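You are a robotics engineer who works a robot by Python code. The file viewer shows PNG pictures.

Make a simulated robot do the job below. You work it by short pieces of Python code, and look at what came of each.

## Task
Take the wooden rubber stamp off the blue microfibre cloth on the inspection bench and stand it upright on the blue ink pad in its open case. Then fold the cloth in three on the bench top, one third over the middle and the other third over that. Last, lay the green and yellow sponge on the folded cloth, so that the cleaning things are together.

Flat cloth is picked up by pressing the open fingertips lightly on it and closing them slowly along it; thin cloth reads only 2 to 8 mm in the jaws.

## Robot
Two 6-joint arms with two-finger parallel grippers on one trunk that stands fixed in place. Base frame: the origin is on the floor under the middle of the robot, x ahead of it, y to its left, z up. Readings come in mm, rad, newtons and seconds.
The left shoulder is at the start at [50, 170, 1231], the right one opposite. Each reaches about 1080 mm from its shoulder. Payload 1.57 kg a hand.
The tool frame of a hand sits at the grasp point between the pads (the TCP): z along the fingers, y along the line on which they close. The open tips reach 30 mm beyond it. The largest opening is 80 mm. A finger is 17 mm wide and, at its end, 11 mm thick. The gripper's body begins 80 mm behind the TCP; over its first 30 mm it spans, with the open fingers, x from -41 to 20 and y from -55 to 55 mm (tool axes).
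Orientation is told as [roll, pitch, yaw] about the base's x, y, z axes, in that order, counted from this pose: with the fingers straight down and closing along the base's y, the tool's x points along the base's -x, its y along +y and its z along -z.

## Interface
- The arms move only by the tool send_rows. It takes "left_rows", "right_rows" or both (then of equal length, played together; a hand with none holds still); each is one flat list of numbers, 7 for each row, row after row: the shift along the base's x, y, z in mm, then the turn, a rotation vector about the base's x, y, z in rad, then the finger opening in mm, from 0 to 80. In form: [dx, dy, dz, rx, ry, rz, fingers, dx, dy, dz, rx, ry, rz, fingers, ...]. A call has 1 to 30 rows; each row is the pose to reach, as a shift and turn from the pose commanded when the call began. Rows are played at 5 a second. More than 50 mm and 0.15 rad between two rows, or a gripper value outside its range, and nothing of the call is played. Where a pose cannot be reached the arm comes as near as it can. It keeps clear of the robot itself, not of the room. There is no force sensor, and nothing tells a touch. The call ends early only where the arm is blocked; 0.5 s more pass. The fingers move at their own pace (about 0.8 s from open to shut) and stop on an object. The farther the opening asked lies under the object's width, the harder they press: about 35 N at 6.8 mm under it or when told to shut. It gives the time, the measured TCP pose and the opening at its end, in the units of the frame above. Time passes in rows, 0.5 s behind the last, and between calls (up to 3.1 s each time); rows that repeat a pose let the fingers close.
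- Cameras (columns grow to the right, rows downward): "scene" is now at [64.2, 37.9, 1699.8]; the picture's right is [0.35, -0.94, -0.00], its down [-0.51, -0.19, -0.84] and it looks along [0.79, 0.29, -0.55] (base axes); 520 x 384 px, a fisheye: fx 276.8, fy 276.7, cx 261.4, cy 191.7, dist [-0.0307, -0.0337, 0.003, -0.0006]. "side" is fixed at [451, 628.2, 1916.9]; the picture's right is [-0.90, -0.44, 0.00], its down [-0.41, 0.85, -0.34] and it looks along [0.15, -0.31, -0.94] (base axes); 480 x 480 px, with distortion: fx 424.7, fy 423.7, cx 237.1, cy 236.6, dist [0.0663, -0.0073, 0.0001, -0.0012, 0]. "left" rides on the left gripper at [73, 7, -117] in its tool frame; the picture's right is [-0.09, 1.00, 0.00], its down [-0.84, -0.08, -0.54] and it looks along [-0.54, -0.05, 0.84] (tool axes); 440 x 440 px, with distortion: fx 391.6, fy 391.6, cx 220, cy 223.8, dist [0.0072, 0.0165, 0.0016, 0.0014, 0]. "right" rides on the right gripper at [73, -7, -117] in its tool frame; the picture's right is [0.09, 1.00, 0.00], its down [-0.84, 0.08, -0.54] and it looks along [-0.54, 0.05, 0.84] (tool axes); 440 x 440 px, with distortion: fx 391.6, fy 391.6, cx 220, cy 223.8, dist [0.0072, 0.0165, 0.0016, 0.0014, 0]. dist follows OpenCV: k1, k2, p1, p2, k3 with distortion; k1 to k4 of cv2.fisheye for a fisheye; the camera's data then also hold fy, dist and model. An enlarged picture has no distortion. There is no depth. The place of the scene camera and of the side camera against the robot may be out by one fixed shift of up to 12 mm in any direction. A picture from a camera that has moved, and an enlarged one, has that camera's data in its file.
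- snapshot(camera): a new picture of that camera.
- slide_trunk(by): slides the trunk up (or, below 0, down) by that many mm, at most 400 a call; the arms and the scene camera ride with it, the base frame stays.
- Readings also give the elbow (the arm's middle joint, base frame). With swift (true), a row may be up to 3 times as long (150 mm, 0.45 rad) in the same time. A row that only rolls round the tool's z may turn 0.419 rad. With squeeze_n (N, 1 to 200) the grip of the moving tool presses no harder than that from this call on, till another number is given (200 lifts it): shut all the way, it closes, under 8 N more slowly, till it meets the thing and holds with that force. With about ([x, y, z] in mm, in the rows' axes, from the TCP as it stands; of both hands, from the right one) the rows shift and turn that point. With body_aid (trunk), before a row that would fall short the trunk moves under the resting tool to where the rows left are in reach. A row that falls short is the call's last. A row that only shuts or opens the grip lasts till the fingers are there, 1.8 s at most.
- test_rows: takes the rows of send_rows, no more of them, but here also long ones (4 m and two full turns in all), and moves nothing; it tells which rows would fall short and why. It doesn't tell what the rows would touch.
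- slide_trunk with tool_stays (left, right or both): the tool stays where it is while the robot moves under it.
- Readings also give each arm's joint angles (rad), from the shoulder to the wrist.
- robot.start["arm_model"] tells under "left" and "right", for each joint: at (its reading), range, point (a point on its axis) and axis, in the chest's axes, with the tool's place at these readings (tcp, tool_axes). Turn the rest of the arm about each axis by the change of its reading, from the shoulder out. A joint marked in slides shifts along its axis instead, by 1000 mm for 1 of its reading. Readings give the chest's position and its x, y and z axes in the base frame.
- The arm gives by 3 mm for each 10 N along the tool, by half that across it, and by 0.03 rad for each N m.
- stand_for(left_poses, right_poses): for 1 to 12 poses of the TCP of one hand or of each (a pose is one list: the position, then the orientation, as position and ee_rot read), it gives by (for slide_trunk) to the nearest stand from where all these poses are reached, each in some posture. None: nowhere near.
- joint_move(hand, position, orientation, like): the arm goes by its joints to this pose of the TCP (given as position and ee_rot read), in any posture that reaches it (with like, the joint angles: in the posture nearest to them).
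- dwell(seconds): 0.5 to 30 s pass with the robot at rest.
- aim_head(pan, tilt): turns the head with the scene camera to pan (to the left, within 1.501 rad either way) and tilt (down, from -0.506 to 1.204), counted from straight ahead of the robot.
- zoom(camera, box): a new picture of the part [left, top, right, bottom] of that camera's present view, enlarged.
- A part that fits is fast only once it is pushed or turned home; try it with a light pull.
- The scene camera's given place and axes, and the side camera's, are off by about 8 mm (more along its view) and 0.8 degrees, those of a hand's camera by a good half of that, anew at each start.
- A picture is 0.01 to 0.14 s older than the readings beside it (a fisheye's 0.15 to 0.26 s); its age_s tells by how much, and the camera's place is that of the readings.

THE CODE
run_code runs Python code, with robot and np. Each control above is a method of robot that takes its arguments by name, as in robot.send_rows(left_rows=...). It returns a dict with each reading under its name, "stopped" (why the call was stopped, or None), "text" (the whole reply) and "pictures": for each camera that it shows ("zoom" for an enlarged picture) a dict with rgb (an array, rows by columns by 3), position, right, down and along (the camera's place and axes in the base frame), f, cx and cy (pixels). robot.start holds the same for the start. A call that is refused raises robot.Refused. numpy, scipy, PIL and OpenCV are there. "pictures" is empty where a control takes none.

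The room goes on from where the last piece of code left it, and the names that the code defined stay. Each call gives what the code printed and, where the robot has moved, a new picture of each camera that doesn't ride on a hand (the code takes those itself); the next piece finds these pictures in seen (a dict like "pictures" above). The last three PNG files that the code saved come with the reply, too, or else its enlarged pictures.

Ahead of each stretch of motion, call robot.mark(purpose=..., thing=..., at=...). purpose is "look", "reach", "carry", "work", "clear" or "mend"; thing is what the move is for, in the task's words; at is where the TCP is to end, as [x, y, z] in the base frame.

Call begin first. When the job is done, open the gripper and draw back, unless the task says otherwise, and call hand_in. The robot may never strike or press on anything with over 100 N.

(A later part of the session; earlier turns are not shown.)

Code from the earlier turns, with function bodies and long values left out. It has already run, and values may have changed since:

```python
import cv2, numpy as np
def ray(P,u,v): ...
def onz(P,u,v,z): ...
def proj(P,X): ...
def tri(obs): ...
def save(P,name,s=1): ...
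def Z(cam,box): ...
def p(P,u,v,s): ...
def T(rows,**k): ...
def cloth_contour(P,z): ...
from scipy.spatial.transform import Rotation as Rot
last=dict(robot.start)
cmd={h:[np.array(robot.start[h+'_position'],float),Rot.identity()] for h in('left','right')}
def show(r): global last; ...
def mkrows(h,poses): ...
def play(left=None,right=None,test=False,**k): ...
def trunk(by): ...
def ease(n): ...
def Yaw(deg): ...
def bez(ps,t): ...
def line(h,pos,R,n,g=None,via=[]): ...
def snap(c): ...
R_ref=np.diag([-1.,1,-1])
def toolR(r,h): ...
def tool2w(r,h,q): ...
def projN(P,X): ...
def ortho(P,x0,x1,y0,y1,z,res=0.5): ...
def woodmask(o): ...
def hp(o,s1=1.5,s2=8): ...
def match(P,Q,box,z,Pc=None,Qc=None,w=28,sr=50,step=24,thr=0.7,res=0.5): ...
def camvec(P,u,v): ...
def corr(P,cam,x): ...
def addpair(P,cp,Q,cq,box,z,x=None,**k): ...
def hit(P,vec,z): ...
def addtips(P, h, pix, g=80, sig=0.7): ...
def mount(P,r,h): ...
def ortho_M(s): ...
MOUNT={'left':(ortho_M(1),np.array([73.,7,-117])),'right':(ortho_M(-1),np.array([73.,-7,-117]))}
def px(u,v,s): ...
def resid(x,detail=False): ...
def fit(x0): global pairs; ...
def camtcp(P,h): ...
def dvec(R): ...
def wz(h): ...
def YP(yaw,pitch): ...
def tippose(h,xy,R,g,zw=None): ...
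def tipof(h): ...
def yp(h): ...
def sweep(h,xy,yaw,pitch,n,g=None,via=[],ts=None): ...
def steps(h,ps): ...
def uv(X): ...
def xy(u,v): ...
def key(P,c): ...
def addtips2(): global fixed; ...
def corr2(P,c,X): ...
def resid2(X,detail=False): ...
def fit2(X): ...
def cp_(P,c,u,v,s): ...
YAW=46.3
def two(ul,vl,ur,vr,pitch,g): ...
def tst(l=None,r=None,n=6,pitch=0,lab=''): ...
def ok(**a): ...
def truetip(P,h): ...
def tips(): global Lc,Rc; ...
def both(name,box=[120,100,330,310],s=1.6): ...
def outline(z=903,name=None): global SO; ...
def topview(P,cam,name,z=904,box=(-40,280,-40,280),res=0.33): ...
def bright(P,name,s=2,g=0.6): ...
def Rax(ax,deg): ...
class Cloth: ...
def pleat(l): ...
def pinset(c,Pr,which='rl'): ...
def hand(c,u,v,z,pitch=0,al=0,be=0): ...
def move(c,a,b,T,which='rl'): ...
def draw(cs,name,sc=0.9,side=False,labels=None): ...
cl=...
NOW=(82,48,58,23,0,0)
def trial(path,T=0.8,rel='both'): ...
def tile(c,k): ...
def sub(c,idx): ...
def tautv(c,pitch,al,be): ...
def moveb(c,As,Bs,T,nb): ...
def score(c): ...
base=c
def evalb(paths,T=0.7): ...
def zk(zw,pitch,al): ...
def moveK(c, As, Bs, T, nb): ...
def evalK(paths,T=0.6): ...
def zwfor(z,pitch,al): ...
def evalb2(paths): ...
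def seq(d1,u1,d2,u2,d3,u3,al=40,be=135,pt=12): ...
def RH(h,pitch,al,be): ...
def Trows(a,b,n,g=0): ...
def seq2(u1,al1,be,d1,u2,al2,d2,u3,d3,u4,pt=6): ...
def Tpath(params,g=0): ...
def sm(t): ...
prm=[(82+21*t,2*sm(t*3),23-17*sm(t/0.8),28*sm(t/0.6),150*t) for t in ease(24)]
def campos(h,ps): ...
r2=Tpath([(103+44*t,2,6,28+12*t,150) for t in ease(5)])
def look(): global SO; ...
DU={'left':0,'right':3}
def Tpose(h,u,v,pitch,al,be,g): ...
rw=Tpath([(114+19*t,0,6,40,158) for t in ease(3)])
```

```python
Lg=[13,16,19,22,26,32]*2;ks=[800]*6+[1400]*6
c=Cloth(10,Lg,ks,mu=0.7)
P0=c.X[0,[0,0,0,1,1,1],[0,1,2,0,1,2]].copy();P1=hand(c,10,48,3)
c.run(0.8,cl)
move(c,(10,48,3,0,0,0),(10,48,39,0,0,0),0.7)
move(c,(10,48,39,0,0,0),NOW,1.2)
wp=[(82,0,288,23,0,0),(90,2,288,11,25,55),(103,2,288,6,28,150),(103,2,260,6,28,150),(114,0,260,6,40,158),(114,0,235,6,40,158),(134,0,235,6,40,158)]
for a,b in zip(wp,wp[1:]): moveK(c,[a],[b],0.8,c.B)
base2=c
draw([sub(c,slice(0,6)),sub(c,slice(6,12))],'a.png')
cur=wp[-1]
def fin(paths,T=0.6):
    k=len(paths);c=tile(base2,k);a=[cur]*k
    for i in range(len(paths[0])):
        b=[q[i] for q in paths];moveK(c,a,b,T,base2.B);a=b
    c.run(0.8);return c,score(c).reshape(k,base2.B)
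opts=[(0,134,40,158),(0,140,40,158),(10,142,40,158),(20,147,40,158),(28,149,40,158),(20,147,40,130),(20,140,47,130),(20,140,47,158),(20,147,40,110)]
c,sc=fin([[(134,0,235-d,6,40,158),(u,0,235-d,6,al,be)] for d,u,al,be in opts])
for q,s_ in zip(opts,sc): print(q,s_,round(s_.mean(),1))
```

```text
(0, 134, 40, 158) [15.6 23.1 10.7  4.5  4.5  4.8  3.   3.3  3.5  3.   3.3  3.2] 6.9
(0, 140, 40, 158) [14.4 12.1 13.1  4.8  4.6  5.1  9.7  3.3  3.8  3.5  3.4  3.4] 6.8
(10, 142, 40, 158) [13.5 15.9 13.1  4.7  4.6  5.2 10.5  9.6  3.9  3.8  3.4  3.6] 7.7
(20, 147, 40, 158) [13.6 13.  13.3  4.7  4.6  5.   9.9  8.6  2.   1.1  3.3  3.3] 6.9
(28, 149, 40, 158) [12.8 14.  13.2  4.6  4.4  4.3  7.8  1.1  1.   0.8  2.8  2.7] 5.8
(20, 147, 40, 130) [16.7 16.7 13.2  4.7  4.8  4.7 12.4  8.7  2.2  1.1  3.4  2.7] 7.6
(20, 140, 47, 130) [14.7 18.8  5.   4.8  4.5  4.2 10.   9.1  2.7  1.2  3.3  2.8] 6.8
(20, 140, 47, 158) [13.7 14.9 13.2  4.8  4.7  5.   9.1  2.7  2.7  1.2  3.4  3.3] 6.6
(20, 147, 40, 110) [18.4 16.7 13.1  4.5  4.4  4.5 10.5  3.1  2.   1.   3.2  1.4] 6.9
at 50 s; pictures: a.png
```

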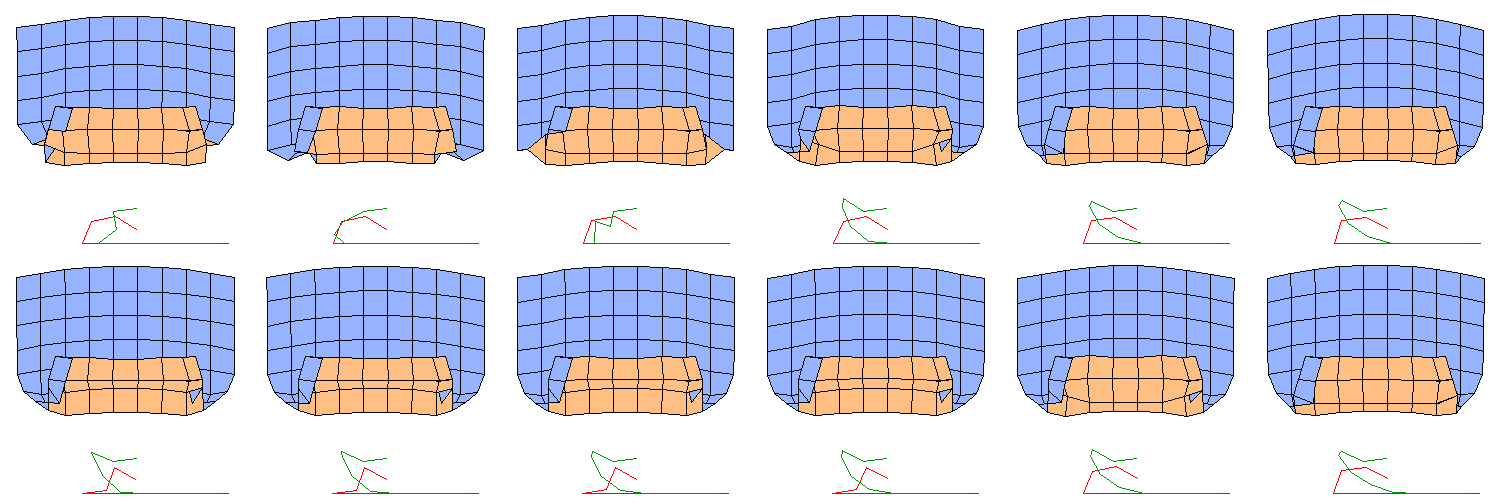

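```python
DU={'left':0,'right':5}
trunk(-10)
rw=Tpath([(138,0,6,40,158),(142,0,6,40,158)])
for h in rw: rw[h].append((rw[h][-1][0],rw[h][-1][1],46))
robot.mark(purpose='clear',thing='blue microfibre cloth',at=[float(q) for q in rw['left'][-1][0]])
r=play(left=rw['left'],right=rw['right'])
look()
```

```text
t 50.4 stopped None chest [-0.0, 1.9, 1127.0]
  left [468.0, 581.7, 956.8] [0.691, 0.142, -2.627] grip 4.3 q [1.011, 0.0, 0.106, 0.108, 0.675, -1.778, 2.667] | cmd [465.5 581.3 958.4]
  right [590.9, 461.7, 957.7] [-0.693, 0.133, -2.031] grip 4.2 q [-0.696, 0.0, 0.229, 0.225, 0.688, -1.735, 2.737] | cmd [593.6 462.9 956.9]
t 51.9 stopped None chest [0.1, 2.0, 1127.3]
  left [471.7, 588.7, 956.9] [0.691, 0.143, -2.628] grip 45.8 q [1.011, 0.0, 0.11, 0.112, 0.677, -1.777, 2.665] | cmd [471.7 587.8 958.4]
  right [598.1, 469.4, 958.5] [-0.693, 0.136, -2.027] grip 46.0 q [-0.698, 0.0, 0.234, 0.23, 0.688, -1.735, 2.735] | cmd [601.2 470.9 956.9]
left tip [143.5 190. ] 935.4 [-150.6    8.2   39.6]
right tip [144.9  54.6] 934.3 [-116.1    7.8  -39.8]
at 52 s; pictures: scene, side, a.png, b.png, c.png
```

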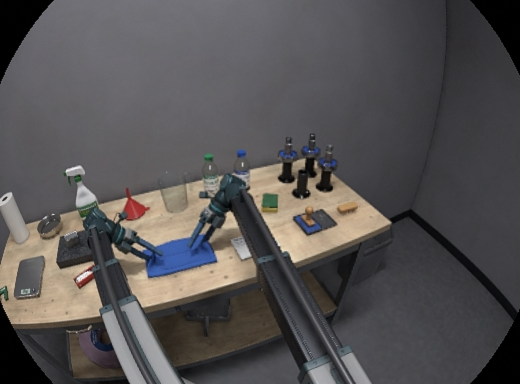

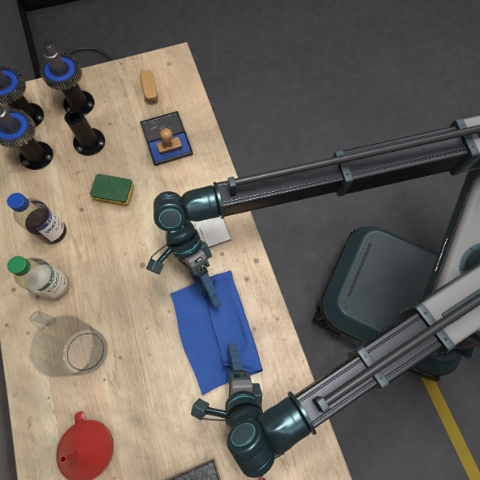

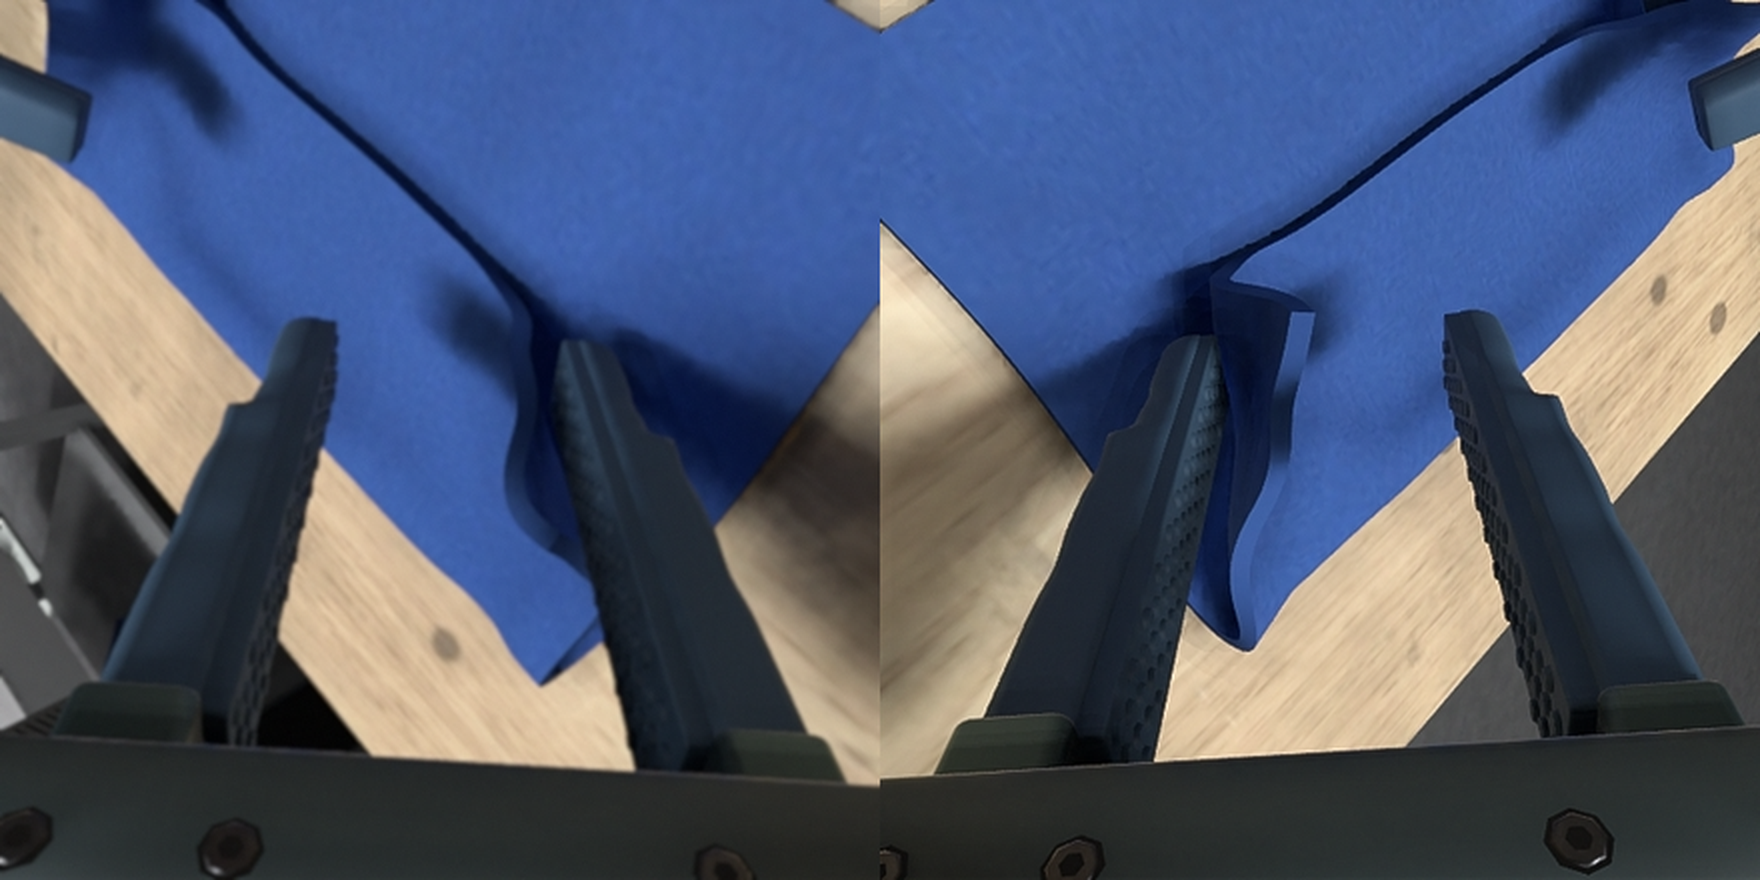

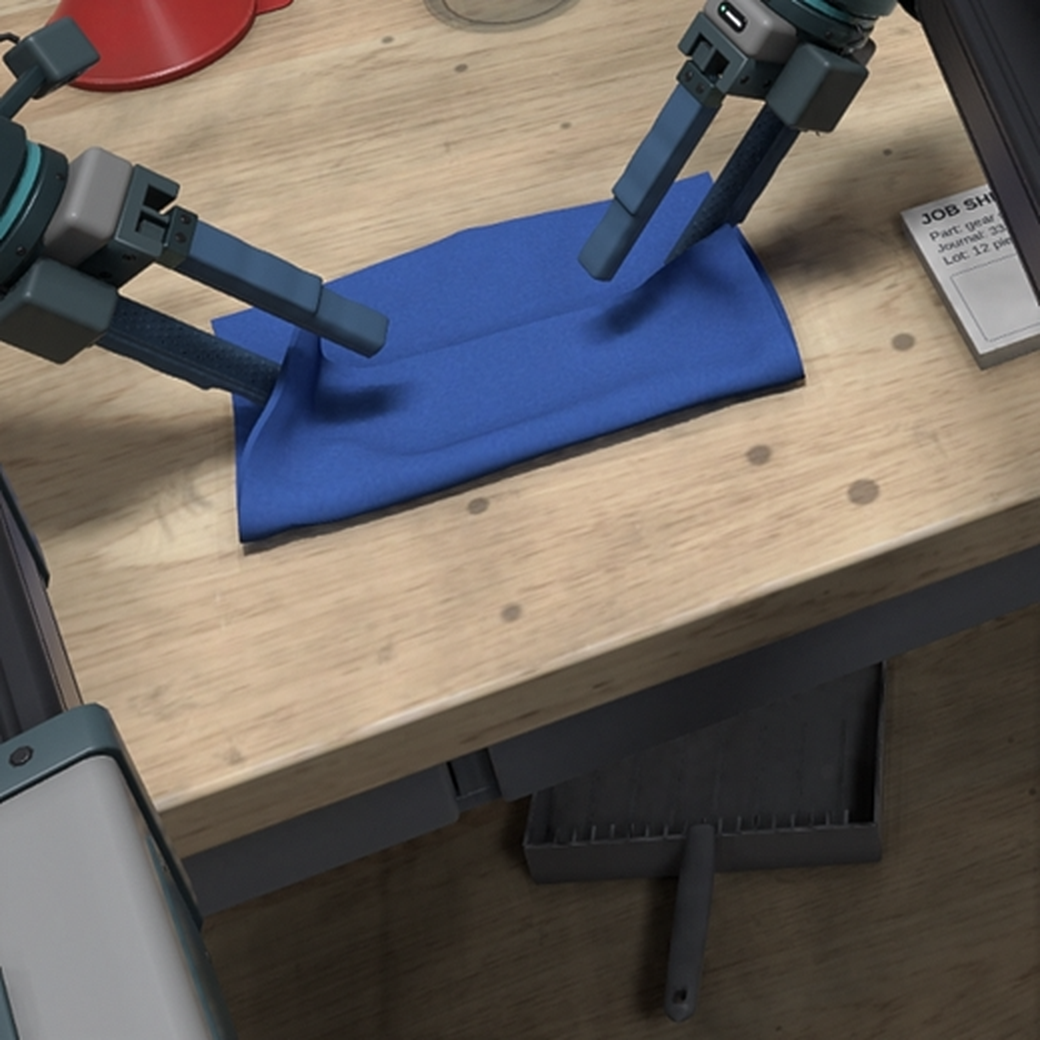

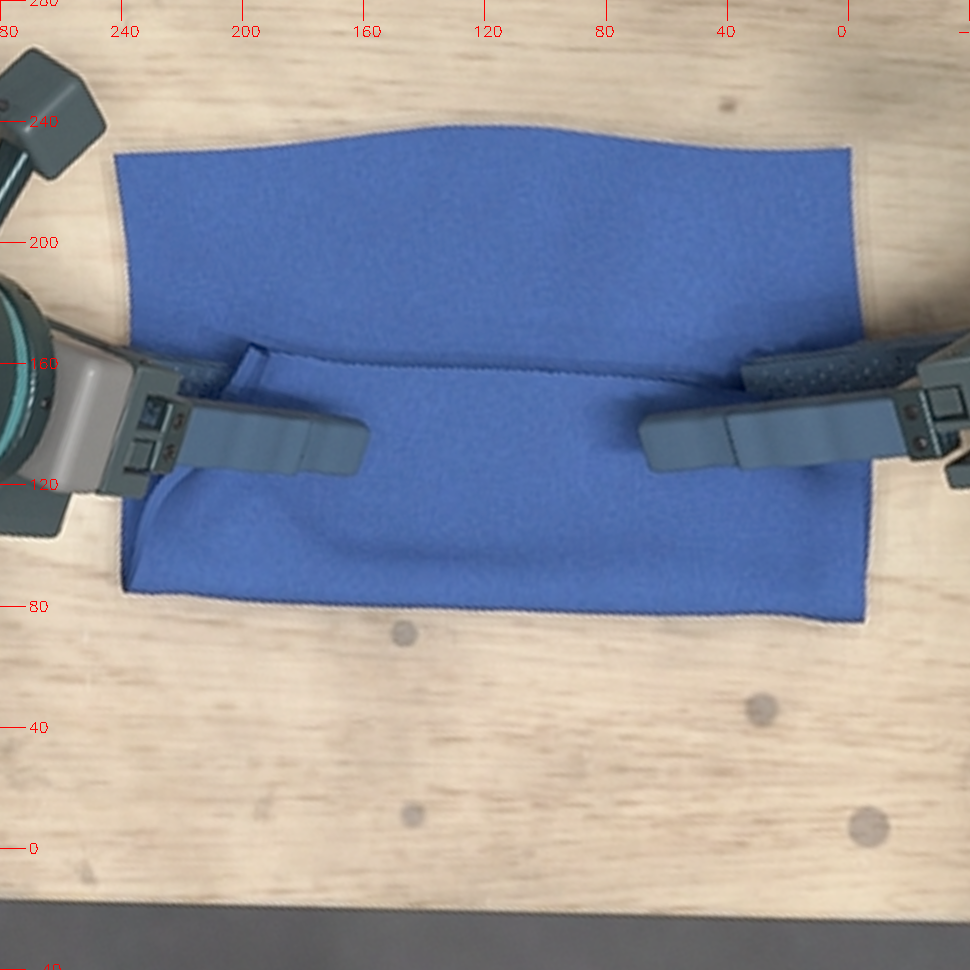

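```python
rw=Tpath([(142+4*t,-52*t,6,40,158) for t in ease(5)],g=46)
robot.mark(purpose='clear',thing='blue microfibre cloth',at=[float(q) for q in rw['left'][-1][0]])
r=play(left=rw['left'],right=rw['right'])
look()
```

```text
t 53.8 stopped None chest [0.1, 2.0, 1127.3]
  left [437.1, 626.3, 957.3] [0.69, 0.144, -2.628] grip 45.8 q [1.087, 0.0, 0.117, 0.12, 0.661, -1.826, 2.602] | cmd [436.8 626.6 958.4]
  right [635.7, 435.5, 956.8] [-0.69, 0.139, -2.037] grip 46.0 q [-0.639, 0.0, 0.237, 0.234, 0.679, -1.761, 2.691] | cmd [641.6 437.9 956.9]
left tip [146.3 241.4] 936.8 [-150.6    8.2   39.5]
right tip [145.7   3.2] 933.5 [-116.7    7.9  -39.5]
at 54 s; pictures: scene, side, a.png, b.png, c.png
```

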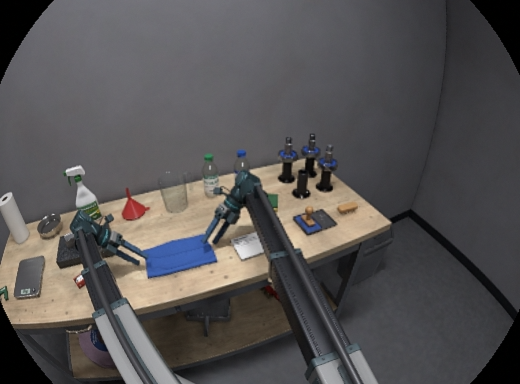

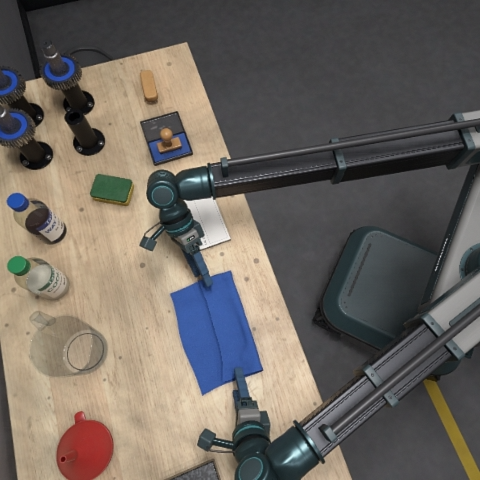

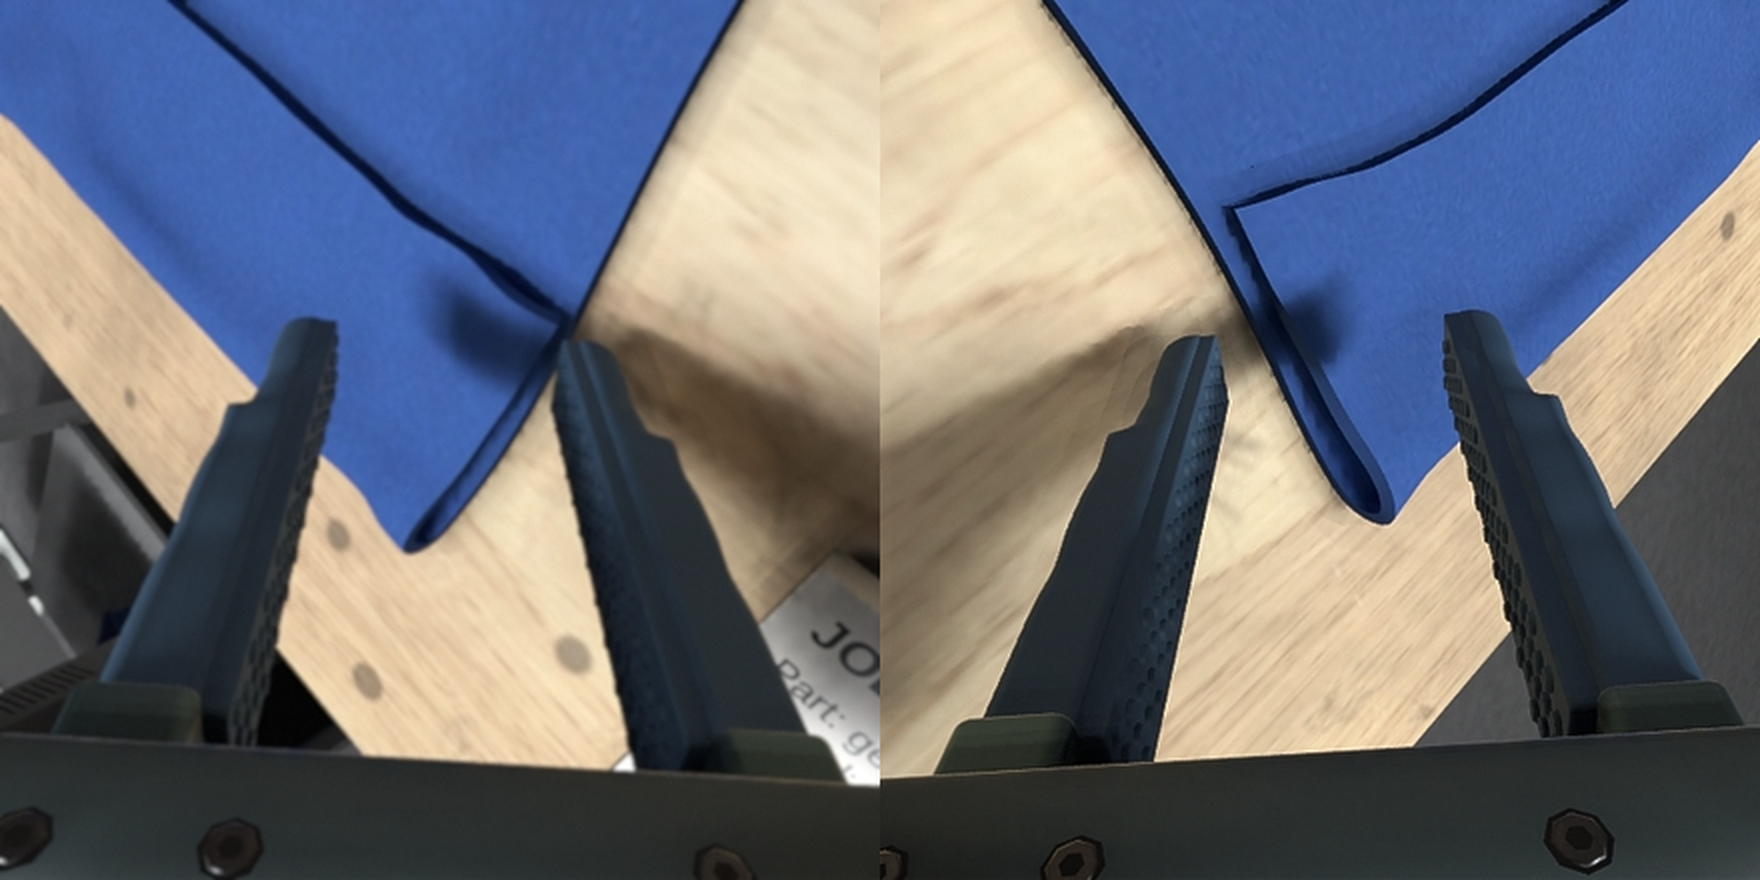

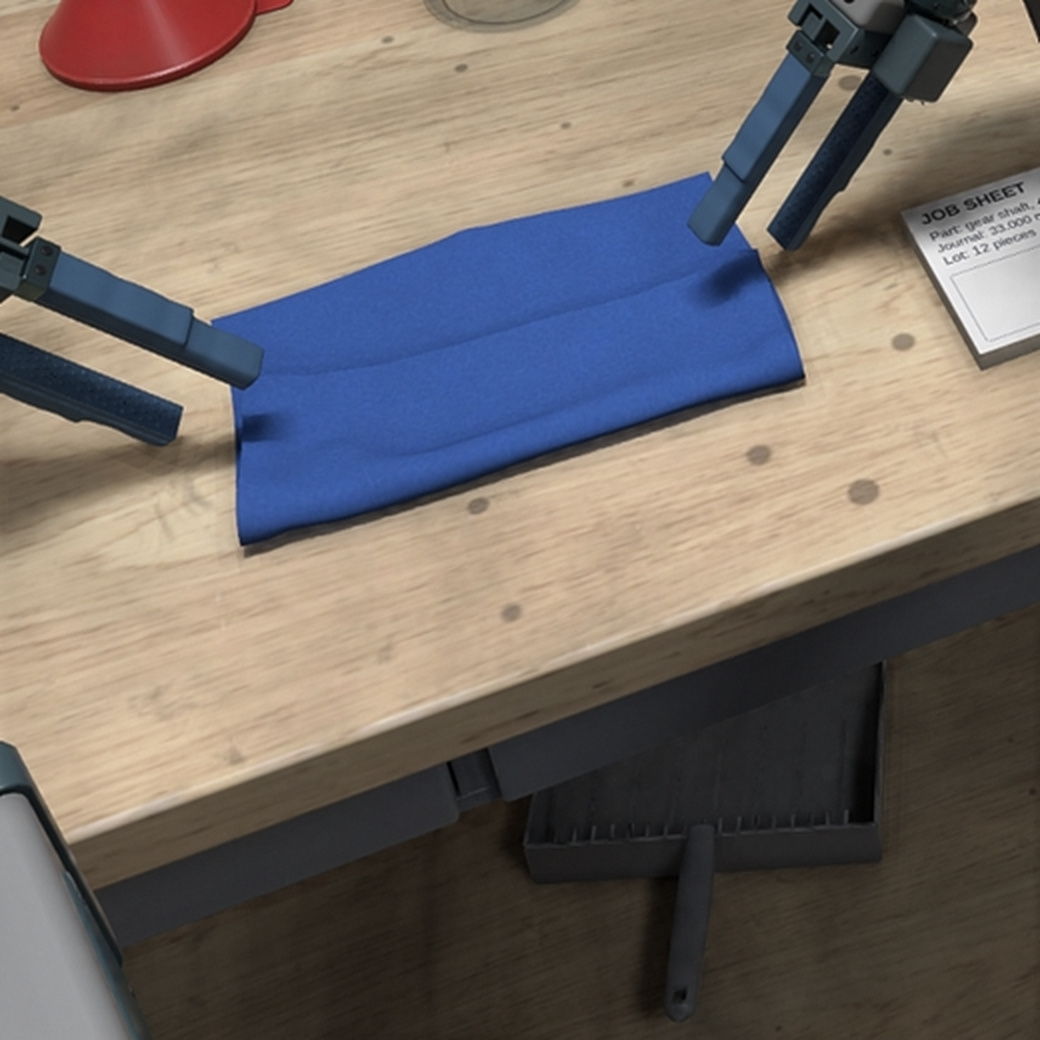

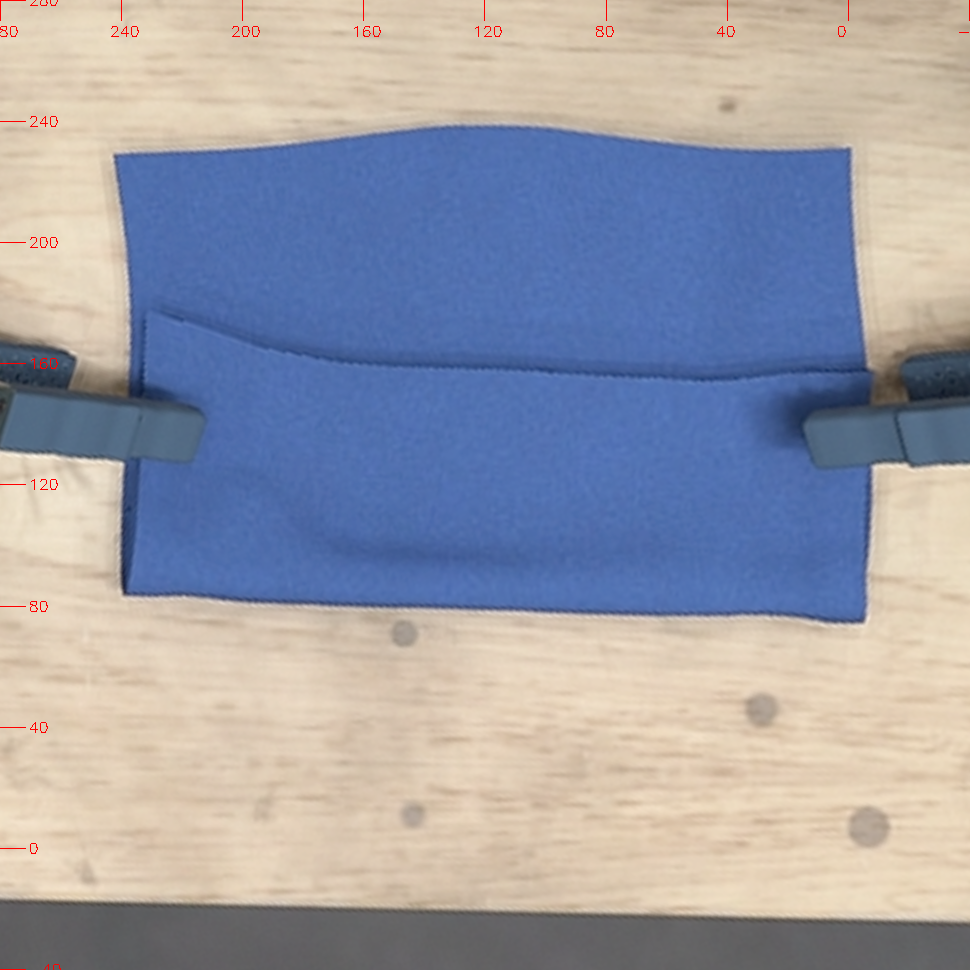

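```python
Q=outline()
def RH2(h,pitch,al,be):   # second fold: the mirror image; pitch = outward tilt
    s=1 if h=='right' else -1
    return Yaw(YAW)*Rot.from_matrix(Rax((0,1,0),-pitch)@Rax((1,0,0),s*al)@Rax((0,0,-1),-s*be))
def ss(t,a,b): t=np.clip((t-a)/(b-a),0,1);return t*t*(3-2*t)
def arc(t,ue=137):
    pt=8+24*sm(t/0.33)-18*ss(t,0.4,1);al=40*np.clip((t-0.15)/0.7,0,1)**1.0;be=158*np.clip((t-0.22)/0.78,0,1)
    u=223.5+(ue-223.5)*np.clip((t-0.06)/0.94,0,1)
    return u,pt,al,be
def zk2(zw,pt,al): return zk(zw,pt,al)
ZW=3+250*np.cos(np.radians(8))-2
print([(round(arc(t)[0]),round(zk(ZW,arc(t)[1],arc(t)[2])),round(arc(t)[3])) for t in np.linspace(0,1,11)])
Lg=[17,20,23,27]*2;ks=[900]*4+[1400]*4
c0=Cloth(10,Lg,ks,mu=0.8)
c=c0;P0=c.X[0,[0,0,0,1,1,1],[0,1,2,0,1,2]].copy();P1=hand(c,10,48,3);c.run(0.8,cl)
def pin2(c,u,pt,al,be,zw,sl=1):
    return pinset(c,hand(c,233.5-u,tautv(c,pt-8,al,be)+3+sl,max(3,zk(zw,pt,al)),pt-8,al,be))
outs=[];labs=[]
for ue,d1,u1,d2,u2 in[(137,22,112,8,100),(128,28,100,0,100),(120,28,98,0,98)]:
    c=c0.copy();c.run(3.0,lambda t:pin2(c,*arc(t,ue),ZW));mid=c.copy()
    c.run(0.5,lambda t:pin2(c,ue,14,40,158,ZW-d1*t));c.run(0.6,lambda t:pin2(c,ue+(u1-ue)*t,14,40,158,ZW-d1))
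    if d2: c.run(0.4,lambda t:pin2(c,u1,14,40,158,ZW-d1-d2*t));c.run(0.4,lambda t:pin2(c,u1+(u2-u1)*t,14,40,158,ZW-d1-d2))
    c.run(0.8);print((ue,d1,u1,d2,u2),score(c),c.X[:,-1,4,0]-245);outs+=[mid,c];labs+=['held','let go']
draw(outs,'a.png',labels=labs)
```

```text
0 u: (75.5, 230.4)  v: None
20 u: (77.7, 230.4)  v: None
40 u: (77.7, 230.7)  v: None
60 u: (77.7, 232.9)  v: None
80 u: (78.0, 235.4)  v: (-5.4, 175.2)
100 u: (78.6, 237.6)  v: (-6.0, 239.1)
120 u: (79.3, 238.1)  v: (-6.9, 238.8)
140 u: (80.1, 237.7)  v: (-74.6, 277.3)
160 u: (80.8, 235.4)  v: (-5.0, 236.9)
180 u: (81.1, 232.7)  v: (-3.4, 236.9)
200 u: (82.3, 230.7)  v: (-1.5, 238.4)
220 u: (84.0, 229.8)  v: (-0.6, 240.8)
240 u: (94.6, 228.9)  v: None
[(224, 1, 0), (220, 14, 0), (211, 29, 0), (201, 38, 16), (192, 43, 36), (183, 46, 57), (174, 48, 77), (165, 52, 97), (155, 60, 117), (146, 64, 138), (137, 63, 158)]
(137, 22, 112, 8, 100) [15.4 16.7  2.7  2.8  5.4  2.2 10.5 18.5] [-0.  -0.  -0.   0.4  0.3 -0.   0.   0. ]
(128, 28, 100, 0, 100) [23.6 18.2  1.9  2.8  5.2  2.2  2.   2.6] [-0.  -0.  -0.   0.7  0.3 -0.   0.1  1.4]
(120, 28, 98, 0, 98) [28.3 21.4  1.7  3.1  2.2  2.1  1.6  2.7] [-0.   0.  -0.   1.4  0.5  0.   0.   1.5]
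at 54 s; pictures: a.png
```

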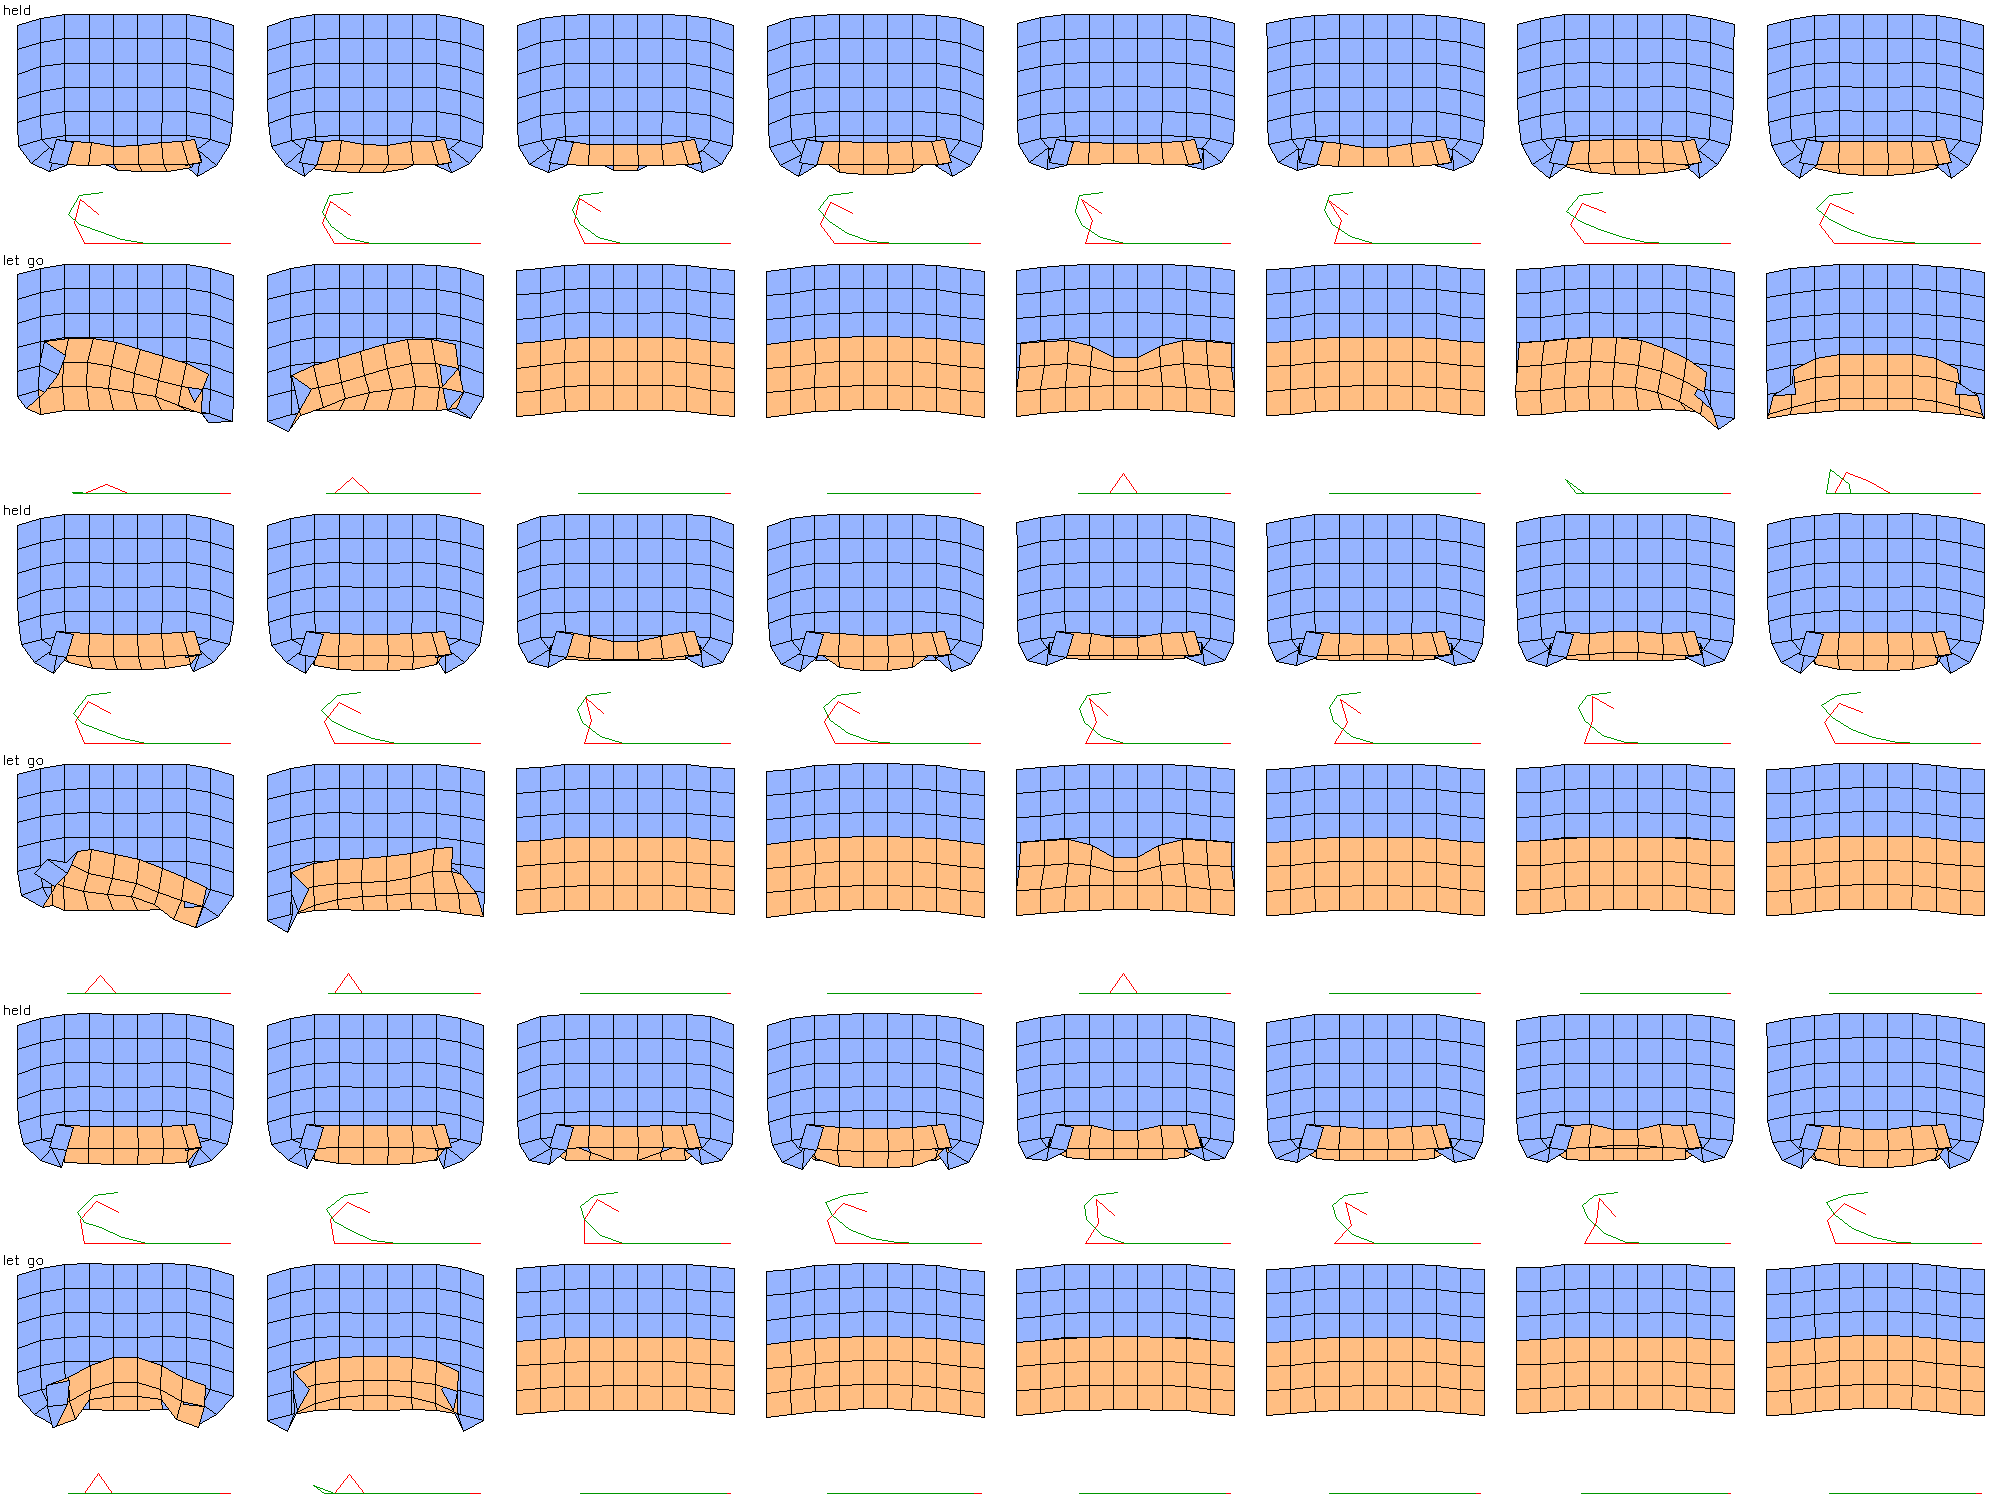

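```python
def reanchor():
    for h,P in(('left',Lc),('right',Rc)):
        t,_=camtcp(P,h);m=(t+np.array(last[h+'_position']))/2
        cmd[h][0][:2]=m[:2]
reanchor();DU={'left':0,'right':0}
robot.mark(purpose='reach',thing='blue microfibre cloth',at=[*xy(219,211),931])
trunk(55)
s0={h:uv(tipof(h)) for h in cmd};print(s0)
tg={'left':np.array([223.5,211.]),'right':np.array([223.5,30.])}
rw={h:[tippose(h,xy(*(s0[h]+(tg[h]-s0[h])*t)),RH(h,6-14*t,40*(1-ss(t,0.25,1)),158*(1-t)),46) for t in ease(24)] for h in cmd}
print(steps('left',rw['left']),min(np.linalg.norm(campos('left',a)-campos('right',b)) for a,b in zip(rw['left'],rw['right'])))
t=play(left=rw['left'],right=rw['right'],test=True)
if 'every row' in t['text']:
    r=play(left=rw['left'],right=rw['right'])
    look()
```

```text
t 55.1 stopped None chest [1.5, 1.8, 1183.0]
  left [438.6, 627.1, 1011.8] [0.69, 0.144, -2.628] grip 45.8 q [1.087, 0.0, 0.119, 0.12, 0.66, -1.824, 2.602] | cmd [ 437.1  626.5 1013.4]
  right [635.6, 435.0, 1013.5] [-0.69, 0.139, -2.037] grip 46.0 q [-0.639, 0.0, 0.237, 0.234, 0.679, -1.761, 2.691] | cmd [ 636.2  435.4 1011.9]
{'left': array([146.1, 241.2]), 'right': array([145.5,   3.8])}
(np.float64(8.683339841236283), 0.16882721269187542) 164.06793468166862
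TEST right hand would fall short: row 6, 7, 8, 9, 10, 11, 12, 13, 14, 15, 16, 17, 18, 19, 20, 21, 22, 23, 24 (row 6: joint 2, 3 at its end (1 is at the shoulder); short by 5.0 mm and 0.122 rad; no clear posture reaches the last pose from here; with body_aid the robot looks for a place from which the rows are in reach)
at 55 s; pictures: scene, side
```

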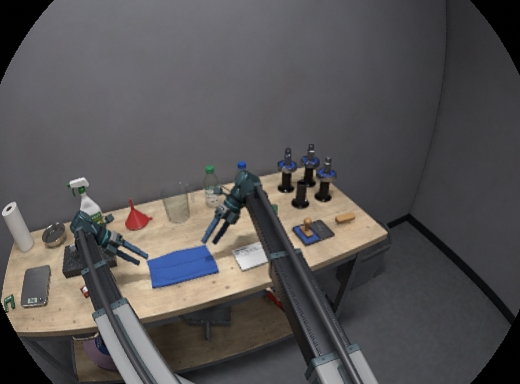

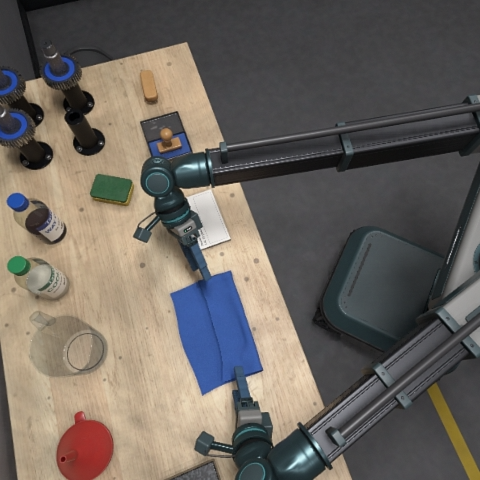

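```python
ts=np.arange(1,29)/28;ts=0.7*ts+0.3*(0.5-0.5*np.cos(np.pi*ts))
rw={h:[tippose(h,xy(*(s0[h]+(tg[h]-s0[h])*t**1.3)),RH(h,6-14.5*sm(t/0.7),40*(1-ss(t,0.2,1)),158*(1-t)),46) for t in ts] for h in cmd}
print(steps('left',rw['left']),min(np.linalg.norm(campos('left',a)-campos('right',b)) for a,b in zip(rw['left'],rw['right'])))
t=play(left=rw['left'],right=rw['right'],test=True)
if 'every row' in t['text'] and steps('left',rw['left'])[1]<0.15:
    r=play(left=rw['left'],right=rw['right'])
    look()
```

```text
(np.float64(6.4026736580965675), 0.1299839634568475) 163.23086631159583
TEST right hand would fall short: row 27, 28 (row 27: joint 2, 3 at its end (1 is at the shoulder); short by 4.0 mm and 0.035 rad; no clear posture reaches the last pose from here; with body_aid the robot looks for a place from which the rows are in reach)
at 55 s; pictures: scene, side
```

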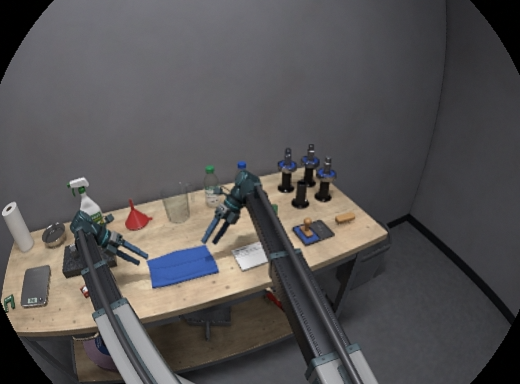

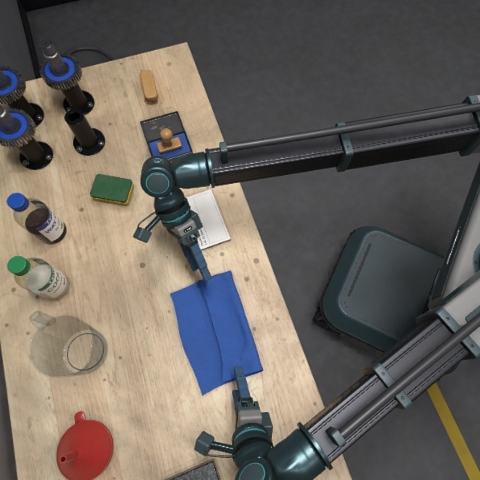

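```python
def hoverrows(PT):
    return {h:[tippose(h,xy(*(s0[h]+(tg[h]-s0[h])*t**1.3)),RH(h,6-(6+PT)*sm(t/0.7),40*(1-ss(t,0.2,1)),158*(1-t)),46) for t in ts] for h in cmd}
for PT in(10,11,12,13):
    rw=hoverrows(PT)
    print(PT,end=' ');t=play(right=rw['right']+[tippose('right',xy(226,50),RH('right',-PT,0,0),46)],test=True)
    if 'every row' in t['text']: break
t=play(left=rw['left'],right=rw['right'],test=True)
if 'every row' in t['text']:
    r=play(left=rw['left'],right=rw['right'])
    look()
```

```text
10 TEST right hand would fall short: row 29 (row 29: joint 2, 3 at its end (1 is at the shoulder); short by 11.0 mm and 0.0 rad; no clear posture reaches the last pose from here; with body_aid the robot looks for a place from which the rows are in reach)
11 TEST every row is in reach
TEST every row is in reach
t 61.1 stopped None chest [1.4, 1.8, 1182.6]
  left [522.1, 643.3, 964.8] [-0.002, -0.192, 0.811] grip 45.8 q [0.785, 0.0, 0.11, 0.113, -0.002, -1.379, 0.024] | cmd [520.7 642.4 965. ]
  right [652.3, 518.3, 963.5] [-0.003, -0.193, 0.811] grip 46.0 q [-0.855, 0.0, 0.236, 0.234, -0.01, -1.375, 0.045] | cmd [651.6 517.4 963.5]
left tip [224.9 210.3] 937.4 [ 46.4 -10.9  -0.2]
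right tip [223.1  29.6] 934.4 [ 46.5 -11.1  -0.2]
at 61 s; pictures: scene, side, a.png, b.png, c.png
```

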